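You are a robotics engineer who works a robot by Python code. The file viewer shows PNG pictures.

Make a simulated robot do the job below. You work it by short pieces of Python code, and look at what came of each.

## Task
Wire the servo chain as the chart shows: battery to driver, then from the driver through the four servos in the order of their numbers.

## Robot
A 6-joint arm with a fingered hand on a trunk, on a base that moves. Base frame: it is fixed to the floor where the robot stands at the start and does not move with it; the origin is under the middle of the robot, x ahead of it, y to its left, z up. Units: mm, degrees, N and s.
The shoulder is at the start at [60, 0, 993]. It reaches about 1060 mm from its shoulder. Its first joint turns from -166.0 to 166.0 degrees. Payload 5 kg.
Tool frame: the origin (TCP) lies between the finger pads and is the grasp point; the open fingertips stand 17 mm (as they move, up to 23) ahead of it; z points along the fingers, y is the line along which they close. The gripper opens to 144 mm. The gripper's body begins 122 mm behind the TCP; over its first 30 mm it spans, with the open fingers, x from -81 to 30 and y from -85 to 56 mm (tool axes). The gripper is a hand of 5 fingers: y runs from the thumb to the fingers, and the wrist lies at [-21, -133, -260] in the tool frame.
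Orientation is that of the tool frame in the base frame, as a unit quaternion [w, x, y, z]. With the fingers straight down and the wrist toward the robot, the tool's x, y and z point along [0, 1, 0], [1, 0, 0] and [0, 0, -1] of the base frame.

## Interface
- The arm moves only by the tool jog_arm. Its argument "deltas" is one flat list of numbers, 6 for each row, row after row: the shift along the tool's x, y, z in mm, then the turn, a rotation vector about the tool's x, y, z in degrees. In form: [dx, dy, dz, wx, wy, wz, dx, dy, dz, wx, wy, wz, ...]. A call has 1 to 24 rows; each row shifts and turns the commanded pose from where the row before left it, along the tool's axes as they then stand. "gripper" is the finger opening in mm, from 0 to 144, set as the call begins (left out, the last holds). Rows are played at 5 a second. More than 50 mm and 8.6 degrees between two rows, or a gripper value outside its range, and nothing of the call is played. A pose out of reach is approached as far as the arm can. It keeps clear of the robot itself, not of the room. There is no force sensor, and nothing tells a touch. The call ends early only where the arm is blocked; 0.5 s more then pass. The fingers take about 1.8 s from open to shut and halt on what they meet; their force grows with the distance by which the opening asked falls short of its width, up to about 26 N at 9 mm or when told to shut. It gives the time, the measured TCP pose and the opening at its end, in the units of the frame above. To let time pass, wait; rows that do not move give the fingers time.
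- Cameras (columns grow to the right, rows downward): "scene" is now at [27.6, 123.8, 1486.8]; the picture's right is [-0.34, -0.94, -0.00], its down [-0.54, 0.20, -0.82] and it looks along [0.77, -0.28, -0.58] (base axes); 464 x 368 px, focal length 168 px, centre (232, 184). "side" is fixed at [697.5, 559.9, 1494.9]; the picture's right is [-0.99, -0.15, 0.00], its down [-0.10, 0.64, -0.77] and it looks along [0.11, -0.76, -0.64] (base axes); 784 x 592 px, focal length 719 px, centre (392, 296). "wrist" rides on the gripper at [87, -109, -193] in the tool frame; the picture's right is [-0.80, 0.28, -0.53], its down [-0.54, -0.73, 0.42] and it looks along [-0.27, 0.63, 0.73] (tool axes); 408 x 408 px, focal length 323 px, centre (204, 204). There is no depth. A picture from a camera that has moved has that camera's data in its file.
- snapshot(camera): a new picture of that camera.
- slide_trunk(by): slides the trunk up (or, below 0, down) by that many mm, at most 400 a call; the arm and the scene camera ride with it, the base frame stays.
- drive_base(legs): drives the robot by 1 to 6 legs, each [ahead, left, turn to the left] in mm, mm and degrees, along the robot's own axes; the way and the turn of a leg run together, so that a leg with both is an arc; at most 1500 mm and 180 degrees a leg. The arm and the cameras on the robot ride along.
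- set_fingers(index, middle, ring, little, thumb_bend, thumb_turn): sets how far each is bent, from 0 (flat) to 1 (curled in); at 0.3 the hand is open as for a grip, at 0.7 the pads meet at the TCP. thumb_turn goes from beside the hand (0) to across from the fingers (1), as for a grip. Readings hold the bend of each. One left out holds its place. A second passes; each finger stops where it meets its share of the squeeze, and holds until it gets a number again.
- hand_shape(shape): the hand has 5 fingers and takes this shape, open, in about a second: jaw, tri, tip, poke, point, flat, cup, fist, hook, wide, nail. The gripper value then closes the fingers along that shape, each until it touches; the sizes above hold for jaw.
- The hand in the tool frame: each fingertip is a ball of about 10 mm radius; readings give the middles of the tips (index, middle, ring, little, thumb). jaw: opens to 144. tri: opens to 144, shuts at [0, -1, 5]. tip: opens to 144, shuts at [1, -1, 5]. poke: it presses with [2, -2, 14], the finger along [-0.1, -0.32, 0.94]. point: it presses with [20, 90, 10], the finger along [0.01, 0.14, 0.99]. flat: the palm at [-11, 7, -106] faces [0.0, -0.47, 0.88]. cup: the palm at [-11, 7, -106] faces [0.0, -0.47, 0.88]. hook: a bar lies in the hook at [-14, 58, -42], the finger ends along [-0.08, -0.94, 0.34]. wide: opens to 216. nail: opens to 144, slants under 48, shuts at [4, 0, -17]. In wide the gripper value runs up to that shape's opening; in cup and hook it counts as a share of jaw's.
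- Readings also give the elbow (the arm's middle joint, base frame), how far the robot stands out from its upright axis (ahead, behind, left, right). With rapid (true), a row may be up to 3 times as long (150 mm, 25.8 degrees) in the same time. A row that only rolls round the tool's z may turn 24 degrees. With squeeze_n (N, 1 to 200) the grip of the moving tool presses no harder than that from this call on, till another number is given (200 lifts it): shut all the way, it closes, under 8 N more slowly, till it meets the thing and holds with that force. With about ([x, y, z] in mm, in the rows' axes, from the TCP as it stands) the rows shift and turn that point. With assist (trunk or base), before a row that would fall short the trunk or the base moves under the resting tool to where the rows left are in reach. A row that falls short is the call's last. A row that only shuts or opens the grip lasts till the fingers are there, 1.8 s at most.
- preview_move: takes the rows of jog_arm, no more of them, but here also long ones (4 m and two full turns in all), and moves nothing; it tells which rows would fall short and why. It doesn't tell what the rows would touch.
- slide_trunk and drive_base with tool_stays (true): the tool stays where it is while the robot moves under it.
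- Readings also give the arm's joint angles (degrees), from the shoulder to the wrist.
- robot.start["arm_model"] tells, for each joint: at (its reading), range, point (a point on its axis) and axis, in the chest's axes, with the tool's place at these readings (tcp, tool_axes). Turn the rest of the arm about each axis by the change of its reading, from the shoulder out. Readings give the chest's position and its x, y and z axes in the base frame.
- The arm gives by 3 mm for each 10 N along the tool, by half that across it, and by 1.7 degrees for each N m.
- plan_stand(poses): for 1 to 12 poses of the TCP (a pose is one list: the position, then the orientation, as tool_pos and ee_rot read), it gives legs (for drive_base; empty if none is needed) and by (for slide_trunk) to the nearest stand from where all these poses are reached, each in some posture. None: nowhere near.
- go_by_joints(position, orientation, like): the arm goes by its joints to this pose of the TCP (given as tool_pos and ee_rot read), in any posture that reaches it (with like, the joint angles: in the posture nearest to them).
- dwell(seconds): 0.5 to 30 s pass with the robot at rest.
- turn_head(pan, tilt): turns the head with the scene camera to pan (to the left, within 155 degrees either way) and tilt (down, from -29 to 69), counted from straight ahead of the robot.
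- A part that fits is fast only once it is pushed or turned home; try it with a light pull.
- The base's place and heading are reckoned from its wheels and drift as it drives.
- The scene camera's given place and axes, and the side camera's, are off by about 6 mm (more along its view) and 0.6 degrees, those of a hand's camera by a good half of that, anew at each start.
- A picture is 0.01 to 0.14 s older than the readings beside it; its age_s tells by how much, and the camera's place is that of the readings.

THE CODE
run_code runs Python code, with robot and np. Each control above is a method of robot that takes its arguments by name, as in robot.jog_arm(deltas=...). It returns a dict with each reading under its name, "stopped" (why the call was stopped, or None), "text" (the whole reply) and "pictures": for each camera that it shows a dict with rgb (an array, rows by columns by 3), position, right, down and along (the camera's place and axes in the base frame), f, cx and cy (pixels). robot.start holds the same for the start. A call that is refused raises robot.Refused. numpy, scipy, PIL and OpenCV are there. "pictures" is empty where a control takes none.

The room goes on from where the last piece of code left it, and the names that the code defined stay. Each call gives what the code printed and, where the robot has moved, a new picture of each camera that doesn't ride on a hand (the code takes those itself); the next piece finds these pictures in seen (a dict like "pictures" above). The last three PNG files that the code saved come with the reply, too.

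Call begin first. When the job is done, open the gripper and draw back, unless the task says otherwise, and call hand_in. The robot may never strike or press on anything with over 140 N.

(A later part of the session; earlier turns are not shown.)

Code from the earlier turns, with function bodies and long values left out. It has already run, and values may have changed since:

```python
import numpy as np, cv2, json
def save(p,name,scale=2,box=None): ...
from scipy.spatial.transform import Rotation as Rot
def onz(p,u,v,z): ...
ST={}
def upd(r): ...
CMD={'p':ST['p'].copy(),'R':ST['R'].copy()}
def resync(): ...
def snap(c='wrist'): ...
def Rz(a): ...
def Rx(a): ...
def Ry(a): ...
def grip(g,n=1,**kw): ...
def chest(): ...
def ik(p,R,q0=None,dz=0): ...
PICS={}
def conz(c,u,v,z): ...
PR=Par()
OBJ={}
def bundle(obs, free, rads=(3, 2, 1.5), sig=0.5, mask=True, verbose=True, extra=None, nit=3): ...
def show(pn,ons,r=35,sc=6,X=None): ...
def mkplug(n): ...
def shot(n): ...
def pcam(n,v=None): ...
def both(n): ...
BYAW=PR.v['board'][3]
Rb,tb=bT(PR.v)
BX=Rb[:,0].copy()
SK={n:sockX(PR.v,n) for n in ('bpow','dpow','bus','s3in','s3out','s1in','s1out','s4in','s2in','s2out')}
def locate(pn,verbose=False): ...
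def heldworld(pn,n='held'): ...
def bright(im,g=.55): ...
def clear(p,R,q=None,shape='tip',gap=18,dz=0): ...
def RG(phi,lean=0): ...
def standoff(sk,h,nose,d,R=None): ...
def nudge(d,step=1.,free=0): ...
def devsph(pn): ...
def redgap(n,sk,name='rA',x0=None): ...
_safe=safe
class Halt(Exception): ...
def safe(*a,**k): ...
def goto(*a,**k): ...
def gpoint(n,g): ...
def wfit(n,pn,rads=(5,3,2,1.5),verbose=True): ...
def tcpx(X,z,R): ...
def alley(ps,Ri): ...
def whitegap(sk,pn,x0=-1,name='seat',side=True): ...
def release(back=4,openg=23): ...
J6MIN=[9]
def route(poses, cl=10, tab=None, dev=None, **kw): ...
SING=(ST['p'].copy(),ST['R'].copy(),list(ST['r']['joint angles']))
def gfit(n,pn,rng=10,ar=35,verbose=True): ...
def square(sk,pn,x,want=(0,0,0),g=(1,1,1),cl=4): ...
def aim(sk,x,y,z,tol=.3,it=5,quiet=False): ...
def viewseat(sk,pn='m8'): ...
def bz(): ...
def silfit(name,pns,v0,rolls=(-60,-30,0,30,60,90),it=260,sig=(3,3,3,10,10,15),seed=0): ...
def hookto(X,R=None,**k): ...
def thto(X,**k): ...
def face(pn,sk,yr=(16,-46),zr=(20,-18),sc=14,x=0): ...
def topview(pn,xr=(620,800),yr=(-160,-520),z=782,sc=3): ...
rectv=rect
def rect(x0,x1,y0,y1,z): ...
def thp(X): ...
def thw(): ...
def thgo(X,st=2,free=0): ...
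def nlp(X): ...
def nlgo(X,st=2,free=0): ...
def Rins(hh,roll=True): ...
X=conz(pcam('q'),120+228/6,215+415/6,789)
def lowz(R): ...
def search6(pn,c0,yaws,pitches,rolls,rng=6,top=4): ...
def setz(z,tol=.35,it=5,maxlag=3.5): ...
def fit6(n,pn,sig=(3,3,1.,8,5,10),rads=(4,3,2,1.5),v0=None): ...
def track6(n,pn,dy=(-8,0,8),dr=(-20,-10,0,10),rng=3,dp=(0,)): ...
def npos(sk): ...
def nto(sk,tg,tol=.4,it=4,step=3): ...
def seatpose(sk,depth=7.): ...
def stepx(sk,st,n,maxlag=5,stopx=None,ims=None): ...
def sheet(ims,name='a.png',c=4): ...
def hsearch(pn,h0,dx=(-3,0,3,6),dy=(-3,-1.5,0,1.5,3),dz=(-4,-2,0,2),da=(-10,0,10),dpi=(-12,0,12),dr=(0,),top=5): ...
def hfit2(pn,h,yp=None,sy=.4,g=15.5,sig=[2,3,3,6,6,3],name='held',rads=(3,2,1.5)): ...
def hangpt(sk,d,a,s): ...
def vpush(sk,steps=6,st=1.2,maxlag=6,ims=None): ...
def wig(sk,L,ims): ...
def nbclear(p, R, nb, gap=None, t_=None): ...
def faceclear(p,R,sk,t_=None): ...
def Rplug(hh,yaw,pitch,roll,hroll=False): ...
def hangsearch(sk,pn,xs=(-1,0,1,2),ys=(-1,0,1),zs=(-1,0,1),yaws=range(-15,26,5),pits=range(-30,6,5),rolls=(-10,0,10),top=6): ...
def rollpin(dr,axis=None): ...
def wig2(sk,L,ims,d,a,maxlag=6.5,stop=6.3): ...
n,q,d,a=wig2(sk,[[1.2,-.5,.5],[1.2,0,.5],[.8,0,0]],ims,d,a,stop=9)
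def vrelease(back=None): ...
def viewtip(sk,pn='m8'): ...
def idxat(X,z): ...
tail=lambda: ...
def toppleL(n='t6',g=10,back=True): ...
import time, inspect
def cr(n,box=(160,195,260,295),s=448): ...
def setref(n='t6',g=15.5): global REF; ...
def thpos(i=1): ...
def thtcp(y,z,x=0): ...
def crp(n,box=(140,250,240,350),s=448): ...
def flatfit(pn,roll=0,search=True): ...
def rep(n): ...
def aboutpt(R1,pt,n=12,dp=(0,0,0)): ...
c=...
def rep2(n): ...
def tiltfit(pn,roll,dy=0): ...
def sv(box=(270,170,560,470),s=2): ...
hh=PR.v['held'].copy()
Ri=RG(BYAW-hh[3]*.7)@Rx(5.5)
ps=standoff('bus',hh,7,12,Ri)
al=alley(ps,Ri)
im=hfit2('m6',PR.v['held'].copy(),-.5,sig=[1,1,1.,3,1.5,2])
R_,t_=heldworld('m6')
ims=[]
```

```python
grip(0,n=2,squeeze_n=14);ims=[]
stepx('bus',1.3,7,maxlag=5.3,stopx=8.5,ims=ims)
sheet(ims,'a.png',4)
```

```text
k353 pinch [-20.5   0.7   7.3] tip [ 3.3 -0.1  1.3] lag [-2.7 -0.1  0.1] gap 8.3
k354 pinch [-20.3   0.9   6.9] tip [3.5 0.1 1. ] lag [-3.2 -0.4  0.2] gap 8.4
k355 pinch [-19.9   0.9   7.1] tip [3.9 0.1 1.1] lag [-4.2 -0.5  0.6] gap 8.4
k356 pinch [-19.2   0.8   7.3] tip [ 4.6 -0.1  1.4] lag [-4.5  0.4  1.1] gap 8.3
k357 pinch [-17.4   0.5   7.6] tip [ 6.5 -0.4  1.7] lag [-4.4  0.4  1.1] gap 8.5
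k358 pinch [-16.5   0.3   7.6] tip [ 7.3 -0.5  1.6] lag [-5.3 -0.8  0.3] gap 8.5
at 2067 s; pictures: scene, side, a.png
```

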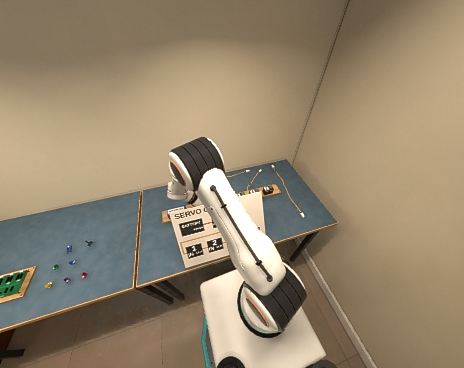

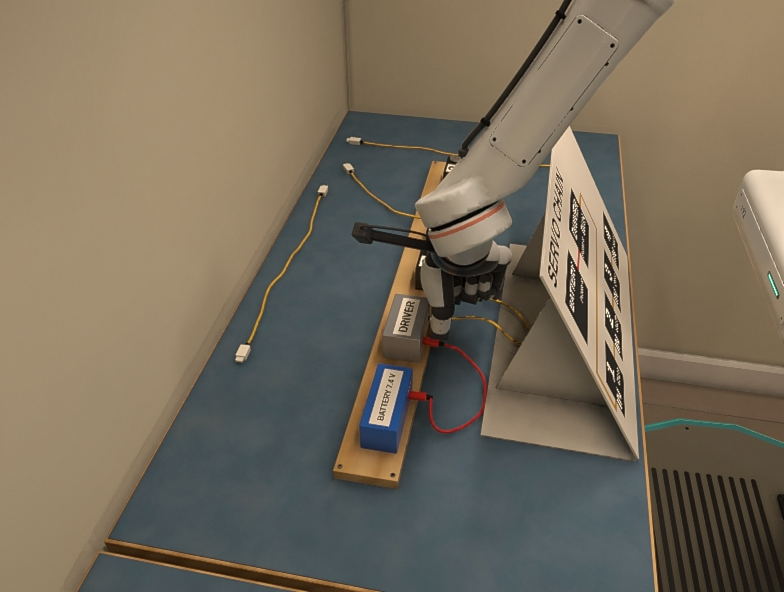

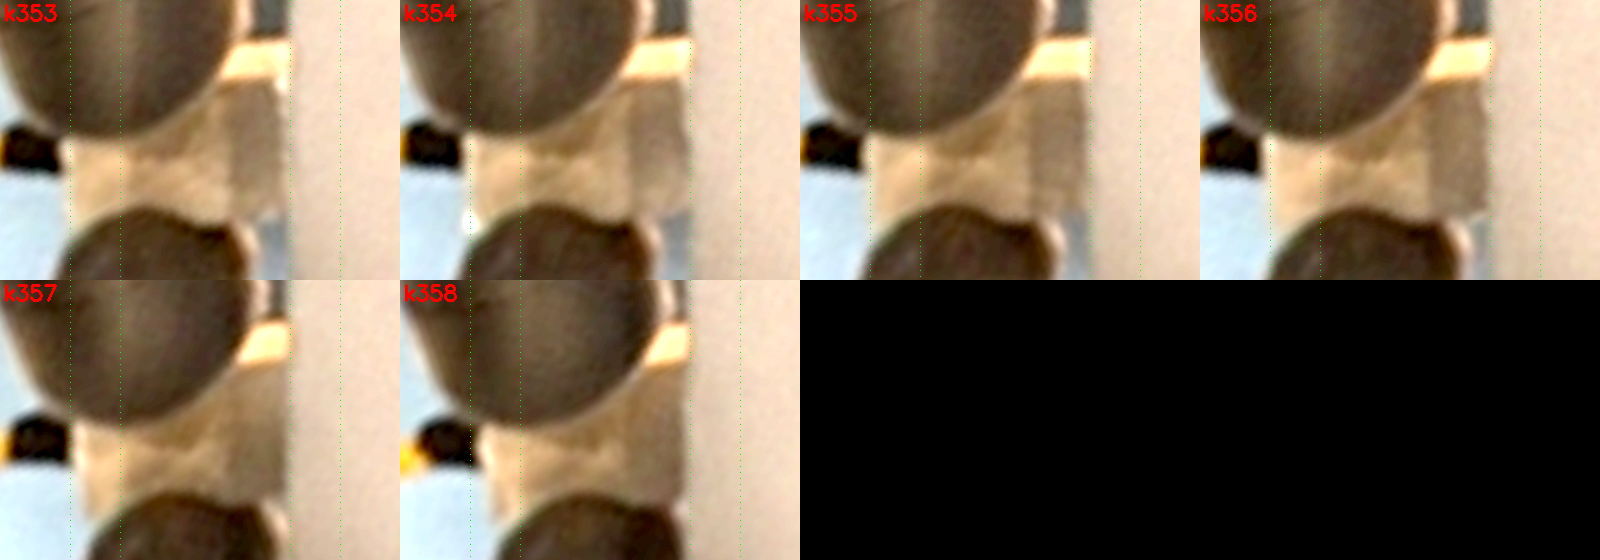

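```python
ims=[]
def wigv(sk,seq,ims,maxlag=6.3):
    for d in seq:
        nudge(d,1);pn,q=npos(sk);lag=Rb.T@(ST['p']-CMD['p'])
        print(pn,d,'pinch',np.round(q,1),'lag',np.round(lag,1),'gap',ST['r']['finger_gap']);ims.append(rectv(pn,sk))
        if -lag[0]>maxlag: break
wigv('bus',[[0,.8,-1.5],[.8,.4,0],[.8,0,0],[.6,0,-.8]],ims)
sheet(ims,'a.png',4)
```

```text
k359 [0, 0.8, -1.5] pinch [-15.9   0.5   6.5] lag [-3.6 -0.6  1. ] gap 8.5
k360 [0.8, 0.4, 0] pinch [-14.1   1.4   6.4] lag [-2.5 -1.9  1.3] gap 8.9
k361 [0.8, 0, 0] pinch [-13.8   1.3   6.4] lag [-3.2 -1.9  1.2] gap 8.9
k362 [0.6, 0, -0.8] pinch [-13.7   1.4   5.9] lag [-3.6 -0.4  1.1] gap 9.1
at 2069 s; pictures: scene, side, a.png
```

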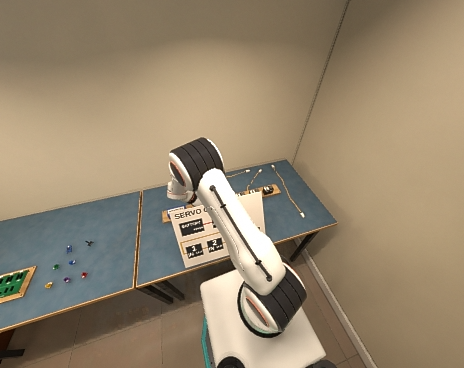

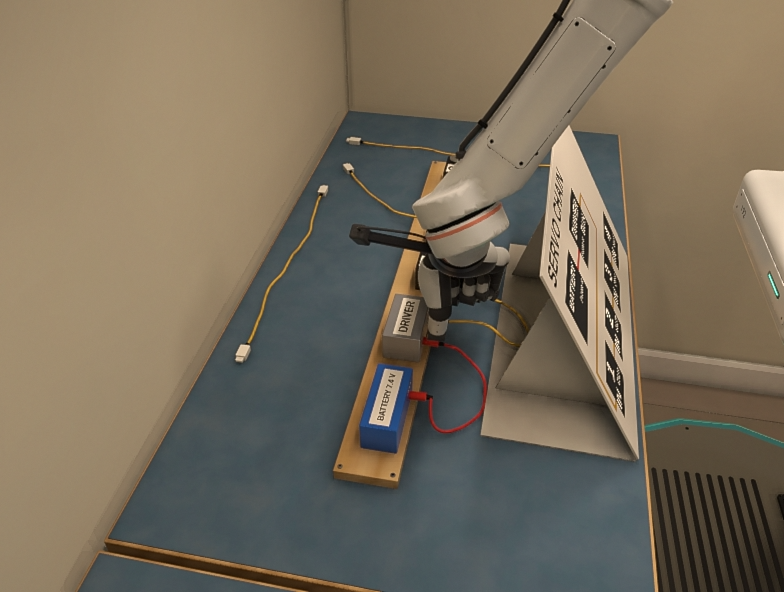

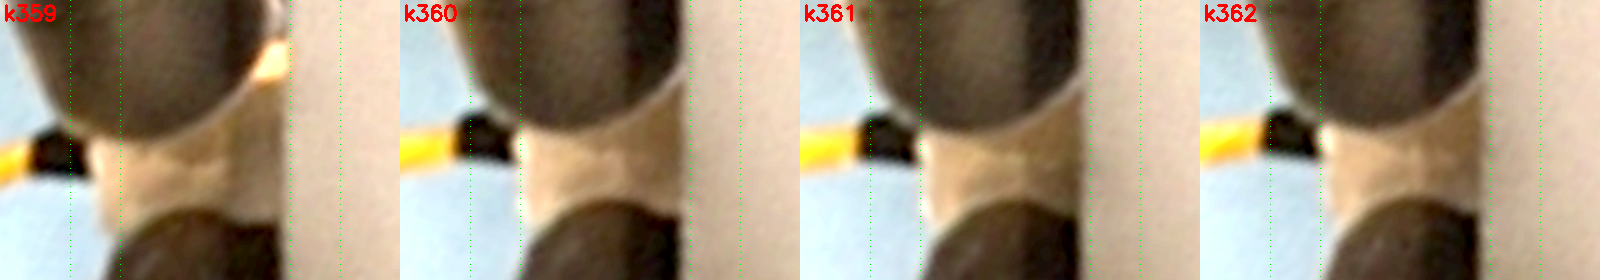

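```python
ims=[]
wigv('bus',[[-3.6,-.6,.5],[-1.8,0,0]],ims)
nudge([1.5,0,0],1)
release(0,19)
r_=viewseat('bus')
sheet(ims,'c.png',2)
```

```text
k363 [-3.6, -0.6, 0.5] pinch [-14.3   1.6   6.3] lag [-1.5  0.9  1.8] gap 9.0
k364 [-1.8, 0, 0] pinch [-14.6   1.4   6.4] lag [-0.1  0.9  2. ] gap 9.0
at [ 709.  -198.4  836.3] err [ 0.5 -0.1  0.6] [ 0.   0.2 -0. ] gap 19.4 J [-23.5, 40.8, 0.0, 105.8, -57.9, 69.2, 125.7]
   bus shoulder [0.12, -0.08, 0.03] yaw,pitch,roll [1.6, -0.2, 2.0]
at 2076 s; pictures: scene, side, c.png
```

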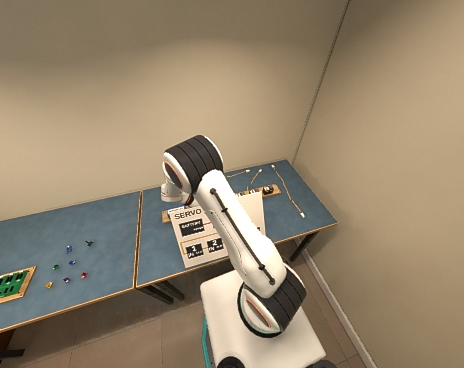

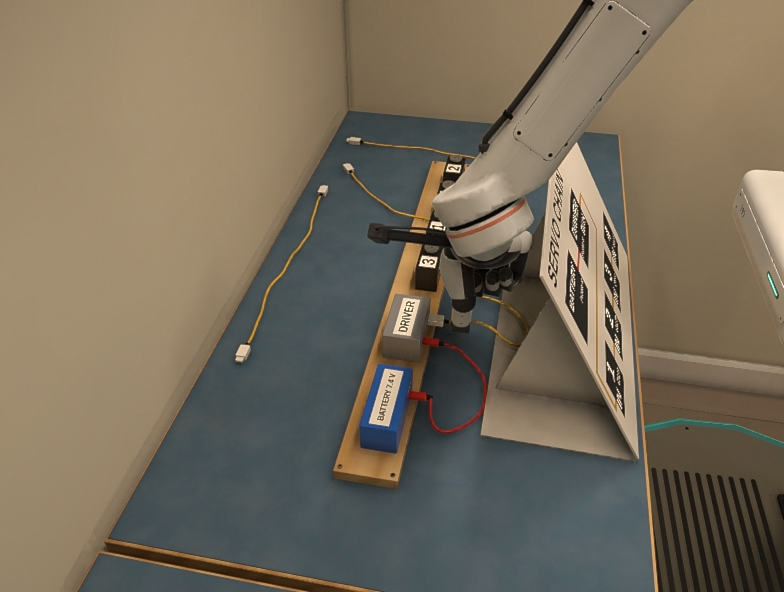

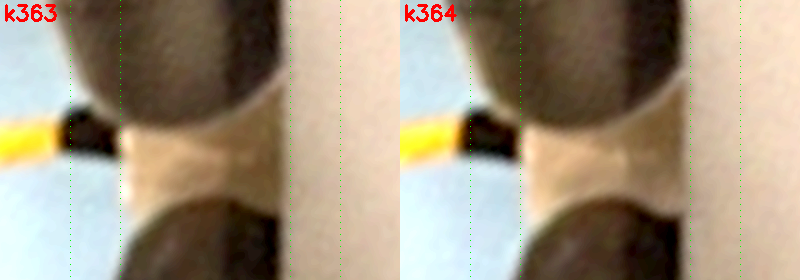

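```python
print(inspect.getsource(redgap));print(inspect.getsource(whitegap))
a=redgap('dpow','m8') if 'sk' in inspect.signature(redgap).parameters else None
sheet([r_]+([a] if a is not None else []),'a.png',2)
print({k:np.round(v,1).tolist() for k,v in PR.v.items() if k.startswith(('y','t'))})
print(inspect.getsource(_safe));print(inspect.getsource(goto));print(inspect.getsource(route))
```

```text
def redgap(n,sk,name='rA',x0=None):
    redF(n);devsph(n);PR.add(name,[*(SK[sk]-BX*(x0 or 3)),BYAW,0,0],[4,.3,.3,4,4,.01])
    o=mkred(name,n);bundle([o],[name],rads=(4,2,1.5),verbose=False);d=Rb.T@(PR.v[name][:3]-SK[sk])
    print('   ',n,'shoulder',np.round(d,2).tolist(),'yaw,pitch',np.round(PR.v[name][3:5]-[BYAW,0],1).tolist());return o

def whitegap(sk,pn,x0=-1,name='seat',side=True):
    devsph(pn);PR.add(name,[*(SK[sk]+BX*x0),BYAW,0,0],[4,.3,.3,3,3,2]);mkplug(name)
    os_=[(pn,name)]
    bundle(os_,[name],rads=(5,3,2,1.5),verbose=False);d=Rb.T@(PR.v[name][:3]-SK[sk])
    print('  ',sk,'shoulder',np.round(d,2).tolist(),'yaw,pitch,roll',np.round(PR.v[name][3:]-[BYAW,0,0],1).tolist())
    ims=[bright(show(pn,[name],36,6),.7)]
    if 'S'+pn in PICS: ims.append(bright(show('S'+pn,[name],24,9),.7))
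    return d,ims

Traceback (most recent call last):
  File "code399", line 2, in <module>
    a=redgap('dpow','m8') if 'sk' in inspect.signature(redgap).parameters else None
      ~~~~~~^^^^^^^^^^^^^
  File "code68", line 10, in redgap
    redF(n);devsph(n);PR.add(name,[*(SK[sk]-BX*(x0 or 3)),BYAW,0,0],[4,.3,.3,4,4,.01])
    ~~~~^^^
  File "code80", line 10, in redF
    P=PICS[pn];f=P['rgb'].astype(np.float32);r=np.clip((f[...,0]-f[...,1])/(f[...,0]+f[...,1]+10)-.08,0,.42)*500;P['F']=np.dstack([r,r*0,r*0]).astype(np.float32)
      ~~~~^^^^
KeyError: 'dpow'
at 2076 s; pictures: none, as the robot has not moved
```

```python
o=redgap('m8','dpow',x0=.5)
sheet([r_[1][0],cv2.resize(bright(show('m8',[o[1]],36,6),.7),r_[1][0].shape[1::-1])],'a.png',2)
print({k:np.round(v,1).tolist() for k,v in PR.v.items() if k.startswith(('y','t'))})
```

```text
m8 shoulder [-0.63, 0.19, -0.05] yaw,pitch [-0.7, -1.7]
{'y4B': [522.5, -720.8, 781.2, 173.5, -0.3, 0.1], 'y1A': [892.3, 94.4, 784.4, 92.8, 0.0, -0.0], 'y1B': [943.5, -197.7, 784.4, 59.4, 0.0, -0.0], 'y2A': [1015.3, -121.3, 784.4, 87.6, 0.0, -0.0], 'y2B': [996.1, -583.6, 784.4, -89.7, -0.0, 0.0], 'y3A': [950.6, -253.3, 784.4, 95.6, 0.0, -0.0], 'y3B': [993.2, -718.7, 784.4, -82.1, -0.0, 0.0], 'y4A': [983.5, -777.2, 784.4, -7.0, -0.0, -0.0], 'tmp': [19.3, 2.4, 5.8, 0.7, 12.4, 3.2], 't6': [912.0, -146.6, 784.7, 86.8, 2.2, -7.9]}
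at 2076 s; pictures: a.png
```

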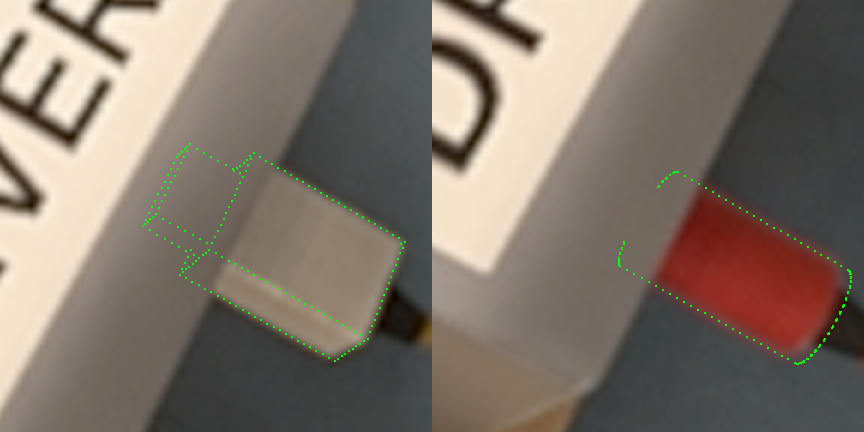

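```python
R0=RG(BYAW)
safe([(CMD['p']+[25,0,60],R0@Ry(-10)),(np.array([800,-230,960.]),R0@Ry(-12))],cl=5,step=15,rstep=4)
for ph in (0,-10,-20,-30):
    for ro in (0,8):
        R=RG(ph)@Rx(ro);p=tcpx([954,-644],791,R);q,e=ik(p,R);print(ph,ro,np.round(q),round(e,1),clear(p,R,q,'nail',25))
```

```text
at [ 798.3 -230.7  960.9] err [-1.7 -0.7  0.9] [ 0.1  0.1 -0.3] gap 19.4 J [-15.4, 43.9, 0.0, 77.7, -62.3, 100.4, 84.4]
0 0 [ 19.  88.   0.  24. -60.  72.  69.] 0.0 {'chart': 26, 'dev': 102, 'table': 1, 'wall': -34, 'rwall': 191}
0 8 [ 21.  93.   0.  12. -51.  78.  57.] 3.0 {'chart': 6, 'dev': 105, 'table': -3, 'wall': -35, 'rwall': 187}
-10 0 [ 18.  94.   0.  12. -63.  83.  70.] 9.9 {'chart': 0, 'dev': 94, 'table': 1, 'wall': -54, 'rwall': 192}
-10 8 [ 21.  93.   0.  12. -54.  82.  65.] 11.6 {'chart': 6, 'dev': 95, 'table': -3, 'wall': -50, 'rwall': 187}
-20 0 [ 18.  94.   0.  12. -64.  87.  77.] 22.8 {'chart': 0, 'dev': 89, 'table': 1, 'wall': -70, 'rwall': 194}
-20 8 [ 20.  93.   0.  12. -55.  85.  73.] 20.9 {'chart': 7, 'dev': 87, 'table': -3, 'wall': -63, 'rwall': 189}
-30 0 [ 18.  94.   0.  12. -64.  91.  83.] 35.7 {'chart': 2, 'dev': 86, 'table': 1, 'wall': -84, 'rwall': 198}
-30 8 [ 20.  93.   0.  12. -55.  89.  81.] 30.5 {'chart': 8, 'dev': 81, 'table': -3, 'wall': -71, 'rwall': 194}
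at 2079 s; pictures: scene, side
```

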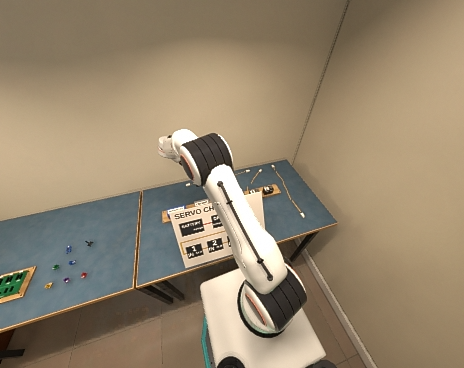

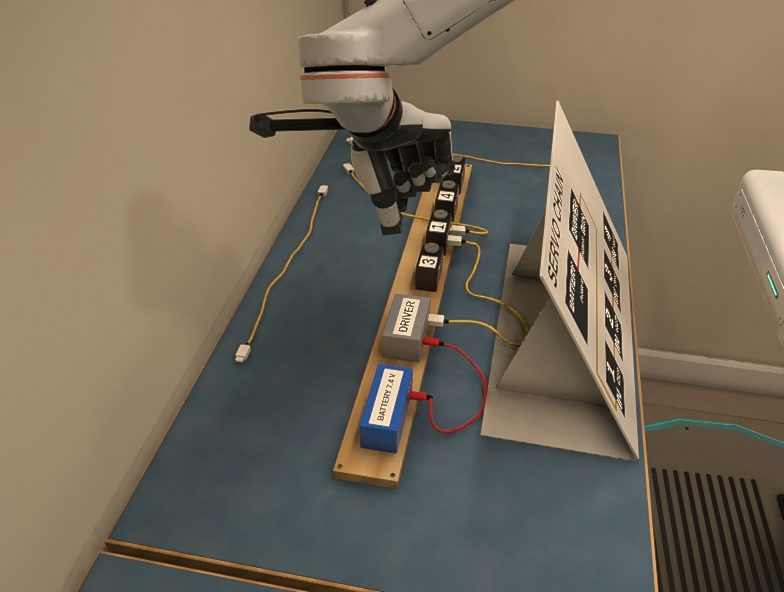

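```python
tt=np.array([[4.5,15.,-16.1],[3,-15.5,-18.3]])
for sk,nb in (('s2in','s2out'),('s2out','s2in')):
    print(sk)
    for depth in (2,7):
      for lean in (0,13,25):
        row=[]
        for ro in (-6,-3,0,5,10,15,20,25,30):
            h=np.array([20,-.3,11.3,0,0,0.]);R=RG(BYAW,lean)@Rx(ro);p=standoff(sk,h,7,-depth,R)
            row.append(nbclear(p,R,nb,t_=tt))
        print(' depth',depth,'lean',lean,row)
```

```text
s2in
 depth 2 lean 0 [np.float64(-3.8), np.float64(-4.8), np.float64(-6.1), np.float64(-8.3), np.float64(-9.9), np.float64(-10.2), np.float64(-10.2), np.float64(-9.9), np.float64(-8.3)]
 depth 2 lean 13 [np.float64(0.3), np.float64(-0.7), np.float64(-1.8), np.float64(-3.6), np.float64(-5.6), np.float64(-8.0), np.float64(-10.2), np.float64(-10.2), np.float64(-10.2)]
 depth 2 lean 25 [np.float64(4.0), np.float64(3.0), np.float64(2.0), np.float64(0.3), np.float64(-1.4), np.float64(-3.7), np.float64(-6.6), np.float64(-9.6), np.float64(-10.2)]
 depth 7 lean 0 [np.float64(-3.8), np.float64(-4.8), np.float64(-6.1), np.float64(-8.3), np.float64(-9.9), np.float64(-10.2), np.float64(-10.2), np.float64(-9.9), np.float64(-8.3)]
 depth 7 lean 13 [np.float64(0.3), np.float64(-0.7), np.float64(-1.8), np.float64(-3.6), np.float64(-5.6), np.float64(-8.0), np.float64(-10.2), np.float64(-10.2), np.float64(-10.2)]
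 depth 7 lean 25 [np.float64(4.0), np.float64(3.0), np.float64(2.0), np.float64(0.3), np.float64(-1.4), np.float64(-3.7), np.float64(-6.6), np.float64(-9.6), np.float64(-10.2)]
s2out
 depth 2 lean 0 [np.float64(-8.1), np.float64(-6.9), np.float64(-5.6), np.float64(-3.6), np.float64(-1.6), np.float64(0.5), np.float64(2.5), np.float64(4.0), np.float64(5.5)]
 depth 2 lean 13 [np.float64(-2.9), np.float64(-1.7), np.float64(-0.5), np.float64(1.4), np.float64(3.0), np.float64(4.5), np.float64(6.0), np.float64(7.5), np.float64(8.9)]
 depth 2 lean 25 [np.float64(1.4), np.float64(2.5), np.float64(3.6), np.float64(5.0), np.float64(6.4), np.float64(7.8), np.float64(9.2), np.float64(10.5), np.float64(11.9)]
 depth 7 lean 0 [np.float64(-8.1), np.float64(-6.9), np.float64(-5.6), np.float64(-3.6), np.float64(-1.6), np.float64(0.5), np.float64(2.5), np.float64(4.0), np.float64(5.5)]
 depth 7 lean 13 [np.float64(-2.9), np.float64(-1.7), np.float64(-0.5), np.float64(1.4), np.float64(3.0), np.float64(4.5), np.float64(6.0), np.float64(7.5), np.float64(8.9)]
 depth 7 lean 25 [np.float64(1.4), np.float64(2.5), np.float64(3.6), np.float64(5.0), np.float64(6.4), np.float64(7.8), np.float64(9.2), np.float64(10.5), np.float64(11.9)]
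at 2079 s; pictures: none, as the robot has not moved
```

```python
_chest0=chest;CO=np.zeros(3)
def chest():
    r=ST['r'];return np.array(r['chest position'])+CO,np.array(r['chest axes']).T
print(chest()[0],np.round(SING[0]),np.round(SING[1],2))
hh0=np.array([20,-.3,11.3,0,0,0.])
qa=np.array([0,50,0,90,-55,70,110.]);qb=np.array([0,50,0,90,-50,-40,110.])
T_={'s2in':(standoff('s2in',hh0,7,5),RG(BYAW),qa),'s2out':(standoff('s2out',hh0,7,5,RG(BYAW)@Rx(15)),RG(BYAW)@Rx(15),qa),'s4in':(standoff('s4in',hh0,7,5),RG(BYAW),qa),'s3in':(standoff('s3in',hh0,7,5),RG(BYAW),qa),
 'y3rev':(tcpx([954,-644],791,RG(135)),RG(135),qb),'y3fw':(tcpx([895,-640],791,RG(-10)),RG(-10),qa),'y4A':(tcpx([895,-770],791,RG(-7)),RG(-7),qa),'y4Brev':(tcpx([538,-722],791,RG(-7)),RG(-7),qa),'y4Bfw':(tcpx([538,-722],791,RG(173)),RG(173),qb)}
for co in ([0,0,0],[0,-180,0],[0,-220,0]):
    CO=np.array(co,float);print(co)
    for k,(p,R,q0) in T_.items():
        q,e=ik(p,R,q0);print('  ',k,np.round(q),round(e,1),clear(p,R,q,'nail',20))
CO=np.zeros(3)
```

```text
[ 159.4 -268.6 1175.9] [ 873. -310.  866.] [[ 0.1  1.  -0. ]
 [ 1.  -0.1 -0. ]
 [-0.  -0.  -1. ]]
[0, 0, 0]
   s2in [ 21.  43.   0. 108. -80.  44. 120.] 0.0 {'chart': 22, 'dev': 17, 'table': 33, 'wall': 209, 'rwall': 236}
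   s2out [ 31.  44.   0. 101. -49.  36.  87.] 0.0 {'chart': 74, 'dev': 17, 'table': 28, 'wall': 209, 'rwall': 194}
   s4in [ 10.  42.   0. 112. -76.  49. 125.] 0.0 {'chart': 23, 'dev': 16, 'table': 33, 'wall': 209, 'rwall': 331}
   s3in [-12.  43.   0. 109. -64.  60. 128.] 0.0 {'chart': 23, 'dev': 15, 'table': 33, 'wall': 209, 'rwall': 521}
   y3rev [  36.   94.    0.   12. -119.  -75.  106.] 36.3 {'chart': 50, 'dev': 112, 'table': 1, 'wall': -17, 'rwall': 95}
   y3fw [ 19.  75.   0.  49. -63.  68.  87.] 0.0 {'chart': 73, 'dev': 37, 'table': 1, 'wall': 6, 'rwall': 192}
   y4A [ 29.  94.   0.  12. -59.  74.  62.] 4.1 {'chart': 6, 'dev': 116, 'table': 1, 'wall': 4, 'rwall': 62}
   y4Brev [  46.   43.    0.  117. -109.   33.  138.] 0.0 {'chart': 104, 'dev': 135, 'table': 1, 'wall': 363, 'rwall': 89}
   y4Bfw [  61.   67.    0.   65. -130.  -96.   56.] 0.0 {'chart': 213, 'dev': 121, 'table': 1, 'wall': 398, 'rwall': -25}
[0, -180, 0]
   s2in [  0.  40.   0. 114. -72.  52. 129.] 0.0 {'chart': 24, 'dev': 17, 'table': 33, 'wall': 209, 'rwall': 236}
   s2out [ 12.  37.   0. 114. -53.  38. 109.] 0.0 {'chart': 82, 'dev': 17, 'table': 28, 'wall': 209, 'rwall': 194}
   s4in [-11.  42.   0. 111. -65.  58. 129.] 0.0 {'chart': 23, 'dev': 16, 'table': 33, 'wall': 209, 'rwall': 331}
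   s3in [-30.  49.   0.  95. -55.  74. 126.] 0.0 {'chart': 20, 'dev': 15, 'table': 33, 'wall': 209, 'rwall': 521}
   y3rev [  25.   78.    0.   43. -118.  -63.  102.] 0.0 {'chart': 170, 'dev': 112, 'table': 1, 'wall': -17, 'rwall': 95}
   y3fw [  5.  68.   0.  63. -63.  72. 101.] 0.0 {'chart': 106, 'dev': 37, 'table': 1, 'wall': 6, 'rwall': 192}
   y4A [ 15.  71.   0.  58. -64.  65.  92.] 0.0 {'chart': 140, 'dev': 116, 'table': 1, 'wall': 4, 'rwall': 62}
   y4Brev [  24.   37.    0.  135. -107.   41.  156.] 0.0 {'chart': 104, 'dev': 135, 'table': 1, 'wall': 363, 'rwall': 89}
   y4Bfw [  51.   49.    0.  102. -131.  -70.   42.] 0.0 {'chart': 213, 'dev': 121, 'table': 1, 'wall': 398, 'rwall': -25}
[0, -220, 0]
   s2in [ -5.  40.   0. 114. -69.  55. 129.] 0.0 {'chart': 24, 'dev': 17, 'table': 33, 'wall': 209, 'rwall': 236}
   s2out [  7.  37.   0. 115. -52.  39. 112.] 0.0 {'chart': 82, 'dev': 17, 'table': 28, 'wall': 209, 'rwall': 194}
   s4in [-16.  42.   0. 110. -63.  61. 129.] 0.0 {'chart': 23, 'dev': 16, 'table': 33, 'wall': 209, 'rwall': 331}
   s3in [-34.  51.   0.  91. -54.  78. 125.] 0.0 {'chart': 19, 'dev': 15, 'table': 33, 'wall': 209, 'rwall': 501}
   y3rev [  22.   74.    0.   50. -118.  -58.   99.] 0.0 {'chart': 196, 'dev': 112, 'table': 1, 'wall': -17, 'rwall': 95}
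   y3fw [  1.  67.   0.  64. -63.  74. 103.] 0.0 {'chart': 111, 'dev': 37, 'table': 1, 'wall': 6, 'rwall': 192}
   y4A [ 12.  69.   0.  61. -64.  66.  95.] 0.0 {'chart': 153, 'dev': 116, 'table': 1, 'wall': 4, 'rwall': 62}
   y4Brev [  17.   36.    0.  137. -103.   42.  159.] 0.0 {'chart': 104, 'dev': 135, 'table': 1, 'wall': 363, 'rwall': 89}
   y4Bfw [  48.   47.    0.  108. -129.  -66.   40.] 0.0 {'chart': 213, 'dev': 121, 'table': 1, 'wall': 398, 'rwall': -25}
at 2079 s; pictures: none, as the robot has not moved
```

```python
R0=RG(BYAW,8)
safe([(np.array([790,-330,930.]),R0)],cl=10,step=15,rstep=4)
def bigloc(pn,sig=(10,10,3,.3,.3,1.5)):
    ons=[o for o in ('s3','s1','s4','s2','drv','bat') if np.linalg.norm(pcam(pn)[0]-(Rb@OBJ[o][1](PR.v)[0][0][0]+tb))<520]
    PR.s['dp_'+pn][:]=sig
    SD=bundle([(pn,o) for o in ons],['dp_'+pn],rads=(8,5,3,1.5),verbose=False);print(pn,ons,np.round(PR.v['dp_'+pn],2).tolist(),np.round(SD['dp_'+pn],2).tolist());return ons
shot('b0');ons=bigloc('b0');save(bright(PICS['b0']['rgb'],.8),'a.png',2)
print(ST['r']['elbow'])
```

```text
at [ 789.8 -330.1  931. ] err [-0.2 -0.1  1. ] [ 0.1 -0.1 -0. ] gap 19.4 J [-7.0, 39.6, 0.0, 89.8, -61.3, 83.2, 92.7]
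b0 ['s3', 's1', 's4', 's2', 'drv', 'bat'] [-0.58, 0.14, -1.08, -0.05, -0.22, -0.08] [0.52, 0.15, 0.71, 0.14, 0.27, 0.09]
[469.7, -240.5, 1422.7]
at 2081 s; pictures: scene, side, a.png
```

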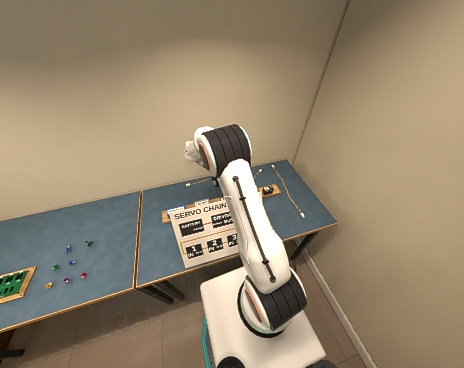

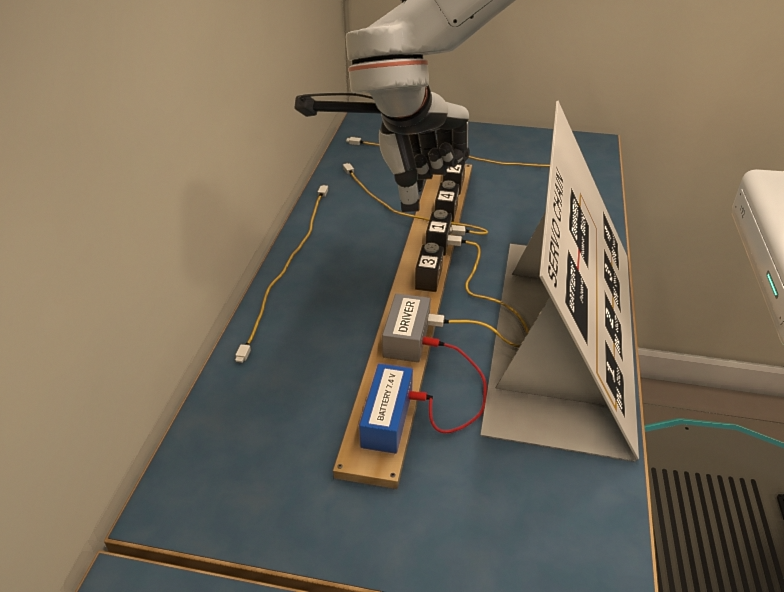

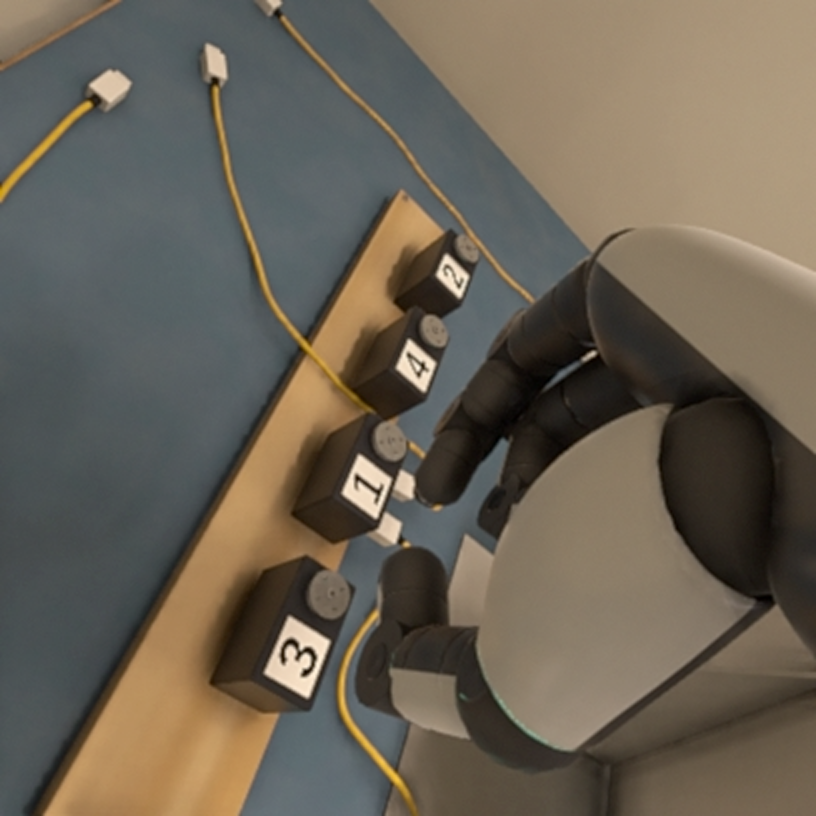

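```python
Q=snap('side');Sx=snap('scene')
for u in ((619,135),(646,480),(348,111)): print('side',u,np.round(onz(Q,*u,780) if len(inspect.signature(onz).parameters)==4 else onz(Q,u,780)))
save(bright(Sx['rgb'],.7),'a.png',7,(190,180,360,368))
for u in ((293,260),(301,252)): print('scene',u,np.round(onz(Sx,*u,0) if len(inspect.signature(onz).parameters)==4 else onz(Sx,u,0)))
```

```text
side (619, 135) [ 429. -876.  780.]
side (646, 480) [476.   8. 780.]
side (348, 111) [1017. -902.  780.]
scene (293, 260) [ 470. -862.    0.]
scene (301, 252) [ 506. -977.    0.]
at 2081 s; pictures: a.png
```

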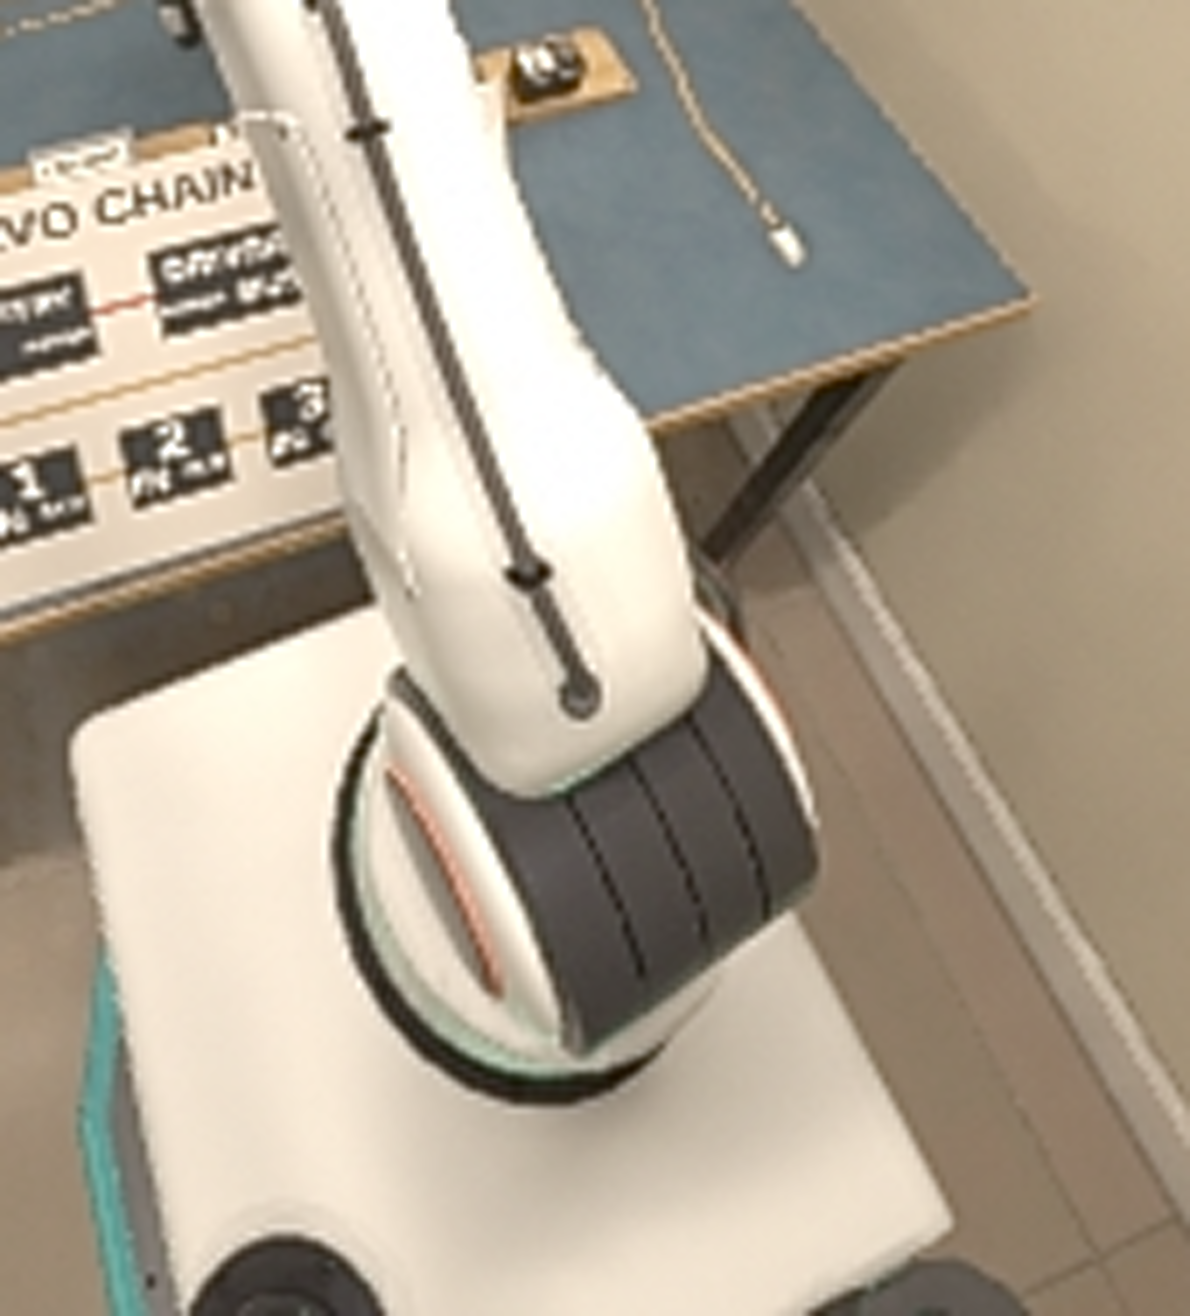

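```python
print(clear(ST['p'],ST['R'],np.array(ST['r']['joint angles']),'nail',20))
r=upd(robot.drive_base(legs=[[-8,-175,0]]));resync();print(r['robot x, y, heading'],r['stopped'],ST['p'])
shot('b1');ons=bigloc('b1')
save(bright(show('b1',ons,200,2),.8) if False else bright(PICS['b1']['rgb'],.8),'a.png',2)
```

```text
{'chart': 103, 'dev': 92, 'table': 157, 'wall': 111, 'rwall': 496}
[148.5, -444.1, -0.2] None [ 782.4 -506.   930.7]
b1 ['s3', 's1', 's4', 's2', 'drv', 'bat'] [-1.75, 0.05, -1.42, -0.09, -0.11, 0.06] [0.59, 0.3, 0.91, 0.25, 0.28, 0.16]
at 2083 s; pictures: scene, side, a.png
```

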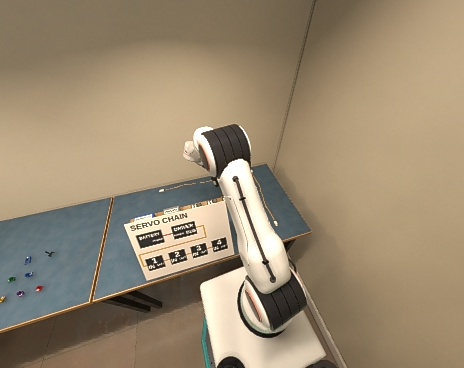

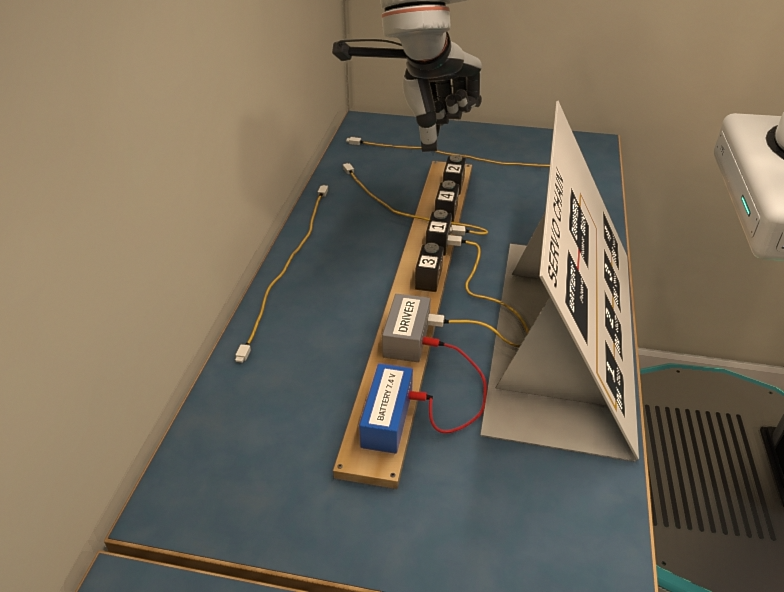

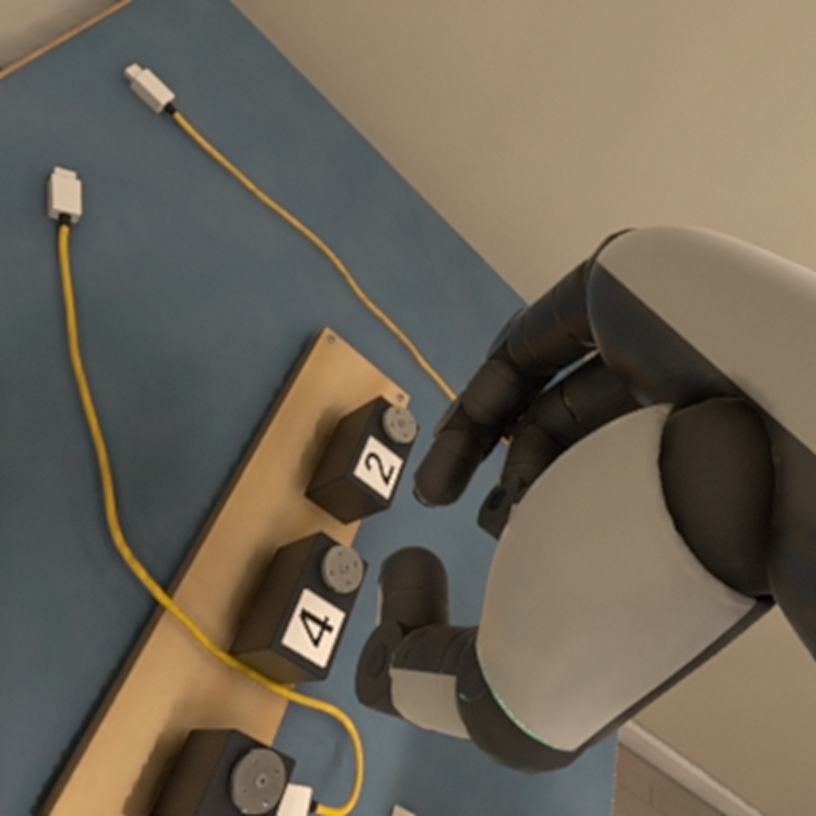

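```python
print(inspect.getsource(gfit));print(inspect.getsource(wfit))
c=pcam('b1');X=conz(c,np.array([32.5,97.]),784.4) if True else None;print(X)
```

```text
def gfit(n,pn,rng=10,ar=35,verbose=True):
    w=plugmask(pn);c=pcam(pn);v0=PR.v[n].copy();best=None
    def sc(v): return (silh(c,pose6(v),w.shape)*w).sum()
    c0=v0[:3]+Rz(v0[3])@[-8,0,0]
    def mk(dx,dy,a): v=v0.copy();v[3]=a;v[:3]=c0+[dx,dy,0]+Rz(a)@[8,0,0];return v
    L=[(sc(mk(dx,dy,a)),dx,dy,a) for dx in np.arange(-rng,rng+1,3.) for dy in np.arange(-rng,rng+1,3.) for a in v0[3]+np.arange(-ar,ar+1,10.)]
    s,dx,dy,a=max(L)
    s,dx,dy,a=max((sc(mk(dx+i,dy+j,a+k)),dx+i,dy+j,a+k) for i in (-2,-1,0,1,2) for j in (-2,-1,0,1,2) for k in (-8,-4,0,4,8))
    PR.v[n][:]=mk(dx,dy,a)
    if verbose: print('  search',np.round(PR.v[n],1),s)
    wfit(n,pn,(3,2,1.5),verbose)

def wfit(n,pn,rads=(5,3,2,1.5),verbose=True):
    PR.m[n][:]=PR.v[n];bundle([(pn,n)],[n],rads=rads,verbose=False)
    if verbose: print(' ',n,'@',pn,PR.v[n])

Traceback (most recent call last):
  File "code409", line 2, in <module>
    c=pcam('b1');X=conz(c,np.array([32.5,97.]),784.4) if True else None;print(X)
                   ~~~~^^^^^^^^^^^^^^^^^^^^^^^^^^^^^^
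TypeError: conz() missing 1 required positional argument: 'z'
at 2083 s; pictures: none, as the robot has not moved
```

```python
def newplug(n,pn,u_c,u_back,z=784.4,rng=6,ar=15):
    c=pcam(pn);X=conz(c,*u_c,z);Y=conz(c,*u_back,z-1);a=np.degrees(np.arctan2(*(X-Y)[1::-1]))
    t=X+Rz(a)@[8,0,0];PR.add(n,[t[0],t[1],z,a,0,0],[6,6,.01,15,.01,.01]);mkplug(n);gfit(n,pn,rng,ar)
    return bright(show(pn,[n],30,7),.8)
ims=[newplug('y3B','b1',(32.5,97),(32,112)),newplug('y4A','b1',(75,44),(87,56))]
sheet(ims,'a.png',2)
gp=gpoint('y3B',13);hd=PR.v['y3B'][3];print(gp,hd)
for dy in (-15,0,15):
  for lean in (0,10,20):
    R=RG(hd+180+dy,lean);p=tcpx(gp,792,R);q,e=ik(p,R,qb);print(dy,lean,np.round(q),round(e,1),clear(p,R,q,'nail',25))
```

```text
search [ 966.6 -666.8  784.4  -58.7    0.     0. ] 396.0
  y3B @ b1 [ 966.6 -665.4  784.4  -58.7   -0.    -0. ]
  search [ 980.6 -773.4  784.4   -7.8    0.     0. ] 347.0
  y4A @ b1 [ 980.  -771.5  784.4   -5.6   -0.    -0. ]
[ 959.8 -654.3  784.4] -58.677991609712215
-15 0 [  23.   69.    0.   61. -121.  -35.  109.] 0.0 {'chart': 176, 'dev': 110, 'table': 2, 'wall': -6, 'rwall': 132}
-15 10 [  20.   64.    0.   69. -119.  -20.   96.] 0.0 {'chart': 164, 'dev': 93, 'table': 2, 'wall': -1, 'rwall': 173}
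-15 20 [ 17.  62.   0.  76. -97.  -7.  63.] 0.0 {'chart': 142, 'dev': 68, 'table': 1, 'wall': 2, 'rwall': 207}
0 0 [  24.   75.    0.   49. -120.  -51.  106.] 0.0 {'chart': 174, 'dev': 111, 'table': 2, 'wall': -17, 'rwall': 105}
0 10 [  22.   68.    0.   63. -117.  -35.   88.] 0.0 {'chart': 174, 'dev': 89, 'table': 2, 'wall': -9, 'rwall': 140}
0 20 [  20.   64.    0.   73. -102.  -22.   61.] 0.0 {'chart': 161, 'dev': 64, 'table': 1, 'wall': -1, 'rwall': 174}
15 0 [  25.   86.    0.   27. -119.  -72.  110.] 0.0 {'chart': 147, 'dev': 118, 'table': 2, 'wall': -24, 'rwall': 83}
15 10 [  24.   73.    0.   52. -117.  -51.   86.] 0.0 {'chart': 175, 'dev': 90, 'table': 2, 'wall': -14, 'rwall': 111}
15 20 [  23.   67.    0.   66. -107.  -37.   62.] 0.0 {'chart': 175, 'dev': 64, 'table': 1, 'wall': -3, 'rwall': 138}
at 2083 s; pictures: a.png
```

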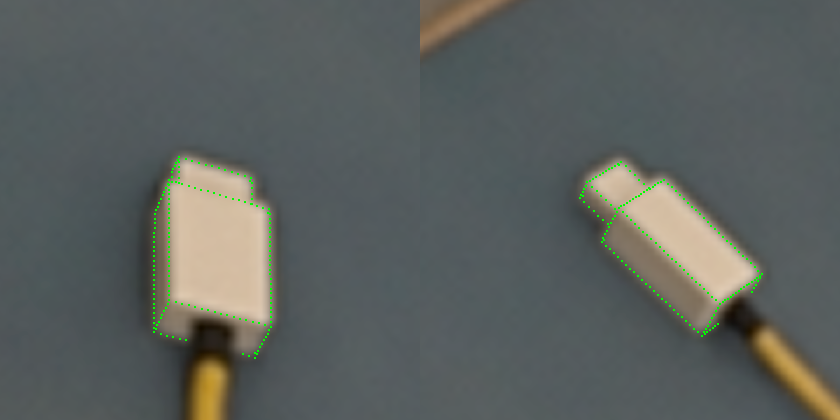

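```python
SING_old=SING;cp,cR=chest();print(cp)
SING=(SING_old[0]+cp-np.array([159.4,-268.6,1175.9]),Rz(-.1)@SING_old[1])
q=None
for a in (25,8,0,-14):
    q,e=ik(SING[0],SING[1]@Rz(a),q);print(a,np.round(q,1),round(e,2),clear(SING[0],SING[1]@Rz(a),q,'nail',25))
print(J6MIN)
for dy in (-20,-12,0):
  for lean in (0,8):
   for ro in (0,-4,-7):
    R=RG(hd+180+dy,lean)@Rx(ro);p=tcpx(gp,792,R);q,e=ik(p,R,qb);print(dy,lean,ro,np.round(q),round(e,1),clear(p,R,q,'nail',25))
```

```text
[ 150.9 -445.  1175.3]
25 [ -1.5  38.4   0.  104.1 -80.3  23.   95. ] 0.0 {'chart': 93, 'dev': 41, 'table': 92, 'wall': 106, 'rwall': 327}
8 [  2.7  37.4   0.  106.  -87.5   8.2  92.6] 0.0 {'chart': 91, 'dev': 38, 'table': 92, 'wall': 101, 'rwall': 331}
0 [  4.8  37.4   0.  105.8 -85.3   1.2  85.9] 0.0 {'chart': 95, 'dev': 37, 'table': 92, 'wall': 100, 'rwall': 334}
-14 [  8.2  38.4   0.  103.9 -99.5 -11.   92.3] 0.0 {'chart': 98, 'dev': 37, 'table': 92, 'wall': 102, 'rwall': 318}
[7]
-20 0 0 [  22.   67.    0.   64. -121.  -30.  111.] 0.0 {'chart': 173, 'dev': 108, 'table': 2, 'wall': -4, 'rwall': 143}
-20 0 -4 [  23.   66.    0.   68. -107.  -28.   96.] 0.0 {'chart': 175, 'dev': 103, 'table': 0, 'wall': -1, 'rwall': 139}
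-20 0 -7 [ 24.  66.   0.  70. -96. -28.  85.] 0.0 {'chart': 176, 'dev': 94, 'table': -3, 'wall': 1, 'rwall': 136}
-20 8 0 [  20.   64.    0.   70. -123.  -19.  104.] 0.0 {'chart': 163, 'dev': 99, 'table': 2, 'wall': -2, 'rwall': 176}
-20 8 -4 [  21.   64.    0.   73. -100.  -18.   80.] 0.0 {'chart': 162, 'dev': 87, 'table': 0, 'wall': 0, 'rwall': 170}
-20 8 -7 [ 21.  63.   0.  75. -84. -20.  64.] 0.0 {'chart': 161, 'dev': 78, 'table': -3, 'wall': 3, 'rwall': 166}
-12 0 0 [  23.   70.    0.   59. -120.  -38.  108.] 0.0 {'chart': 178, 'dev': 112, 'table': 2, 'wall': -8, 'rwall': 126}
-12 0 -4 [  24.   69.    0.   62. -110.  -37.   97.] 0.0 {'chart': 180, 'dev': 101, 'table': 0, 'wall': -3, 'rwall': 120}
-12 0 -7 [  25.   68.    0.   65. -101.  -37.   88.] 0.0 {'chart': 182, 'dev': 92, 'table': -3, 'wall': 0, 'rwall': 116}
-12 8 0 [  21.   66.    0.   67. -119.  -26.   97.] 0.0 {'chart': 169, 'dev': 96, 'table': 2, 'wall': -4, 'rwall': 158}
-12 8 -4 [  22.   65.    0.   70. -104.  -26.   81.] 0.0 {'chart': 172, 'dev': 85, 'table': 0, 'wall': 1, 'rwall': 150}
-12 8 -7 [ 23.  65.   0.  71. -93. -28.  70.] 0.0 {'chart': 173, 'dev': 77, 'table': -3, 'wall': 5, 'rwall': 145}
0 0 0 [  24.   75.    0.   49. -120.  -51.  106.] 0.0 {'chart': 174, 'dev': 111, 'table': 2, 'wall': -17, 'rwall': 105}
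0 0 -4 [  26.   74.    0.   52. -113.  -50.   98.] 0.0 {'chart': 180, 'dev': 101, 'table': 0, 'wall': -13, 'rwall': 95}
0 0 -7 [  26.   74.    0.   54. -107.  -50.   93.] 0.0 {'chart': 184, 'dev': 93, 'table': -3, 'wall': -10, 'rwall': 89}
0 8 0 [  23.   69.    0.   60. -118.  -38.   92.] 0.0 {'chart': 176, 'dev': 94, 'table': 2, 'wall': -11, 'rwall': 133}
0 8 -4 [  24.   69.    0.   62. -108.  -39.   82.] 0.0 {'chart': 180, 'dev': 84, 'table': 0, 'wall': -7, 'rwall': 122}
0 8 -7 [  25.   69.    0.   64. -101.  -40.   76.] 0.0 {'chart': 182, 'dev': 76, 'table': -3, 'wall': -3, 'rwall': 114}
at 2083 s; pictures: none, as the robot has not moved
```

```python
safe([(np.array([820,-560,930.]),RG(55))],cl=10,step=15,rstep=5)
r=upd(robot.hand_shape(shape='point'));print(r['fingertips'],r['bend'])
P=snap();save(bright(P['rgb'],.8),'a.png',2)
```

```text
at [ 818.8 -560.5  930.3] err [-1.2 -0.5  0.3] [-0.2  0.   0. ] gap 19.4 J [6.2, 26.3, 0.0, 112.7, -72.2, 21.2, 83.8]
[[19.8, 91.9, -2.5], [-13.2, -11.3, -74.8], [-35.4, -15.0, -82.6], [-51.9, -15.3, -87.3], [26.6, 48.1, -39.0]] [0.27, 0.97, 0.97, 0.96, 1.0, 0.57]
at 2087 s; pictures: scene, side, a.png
```

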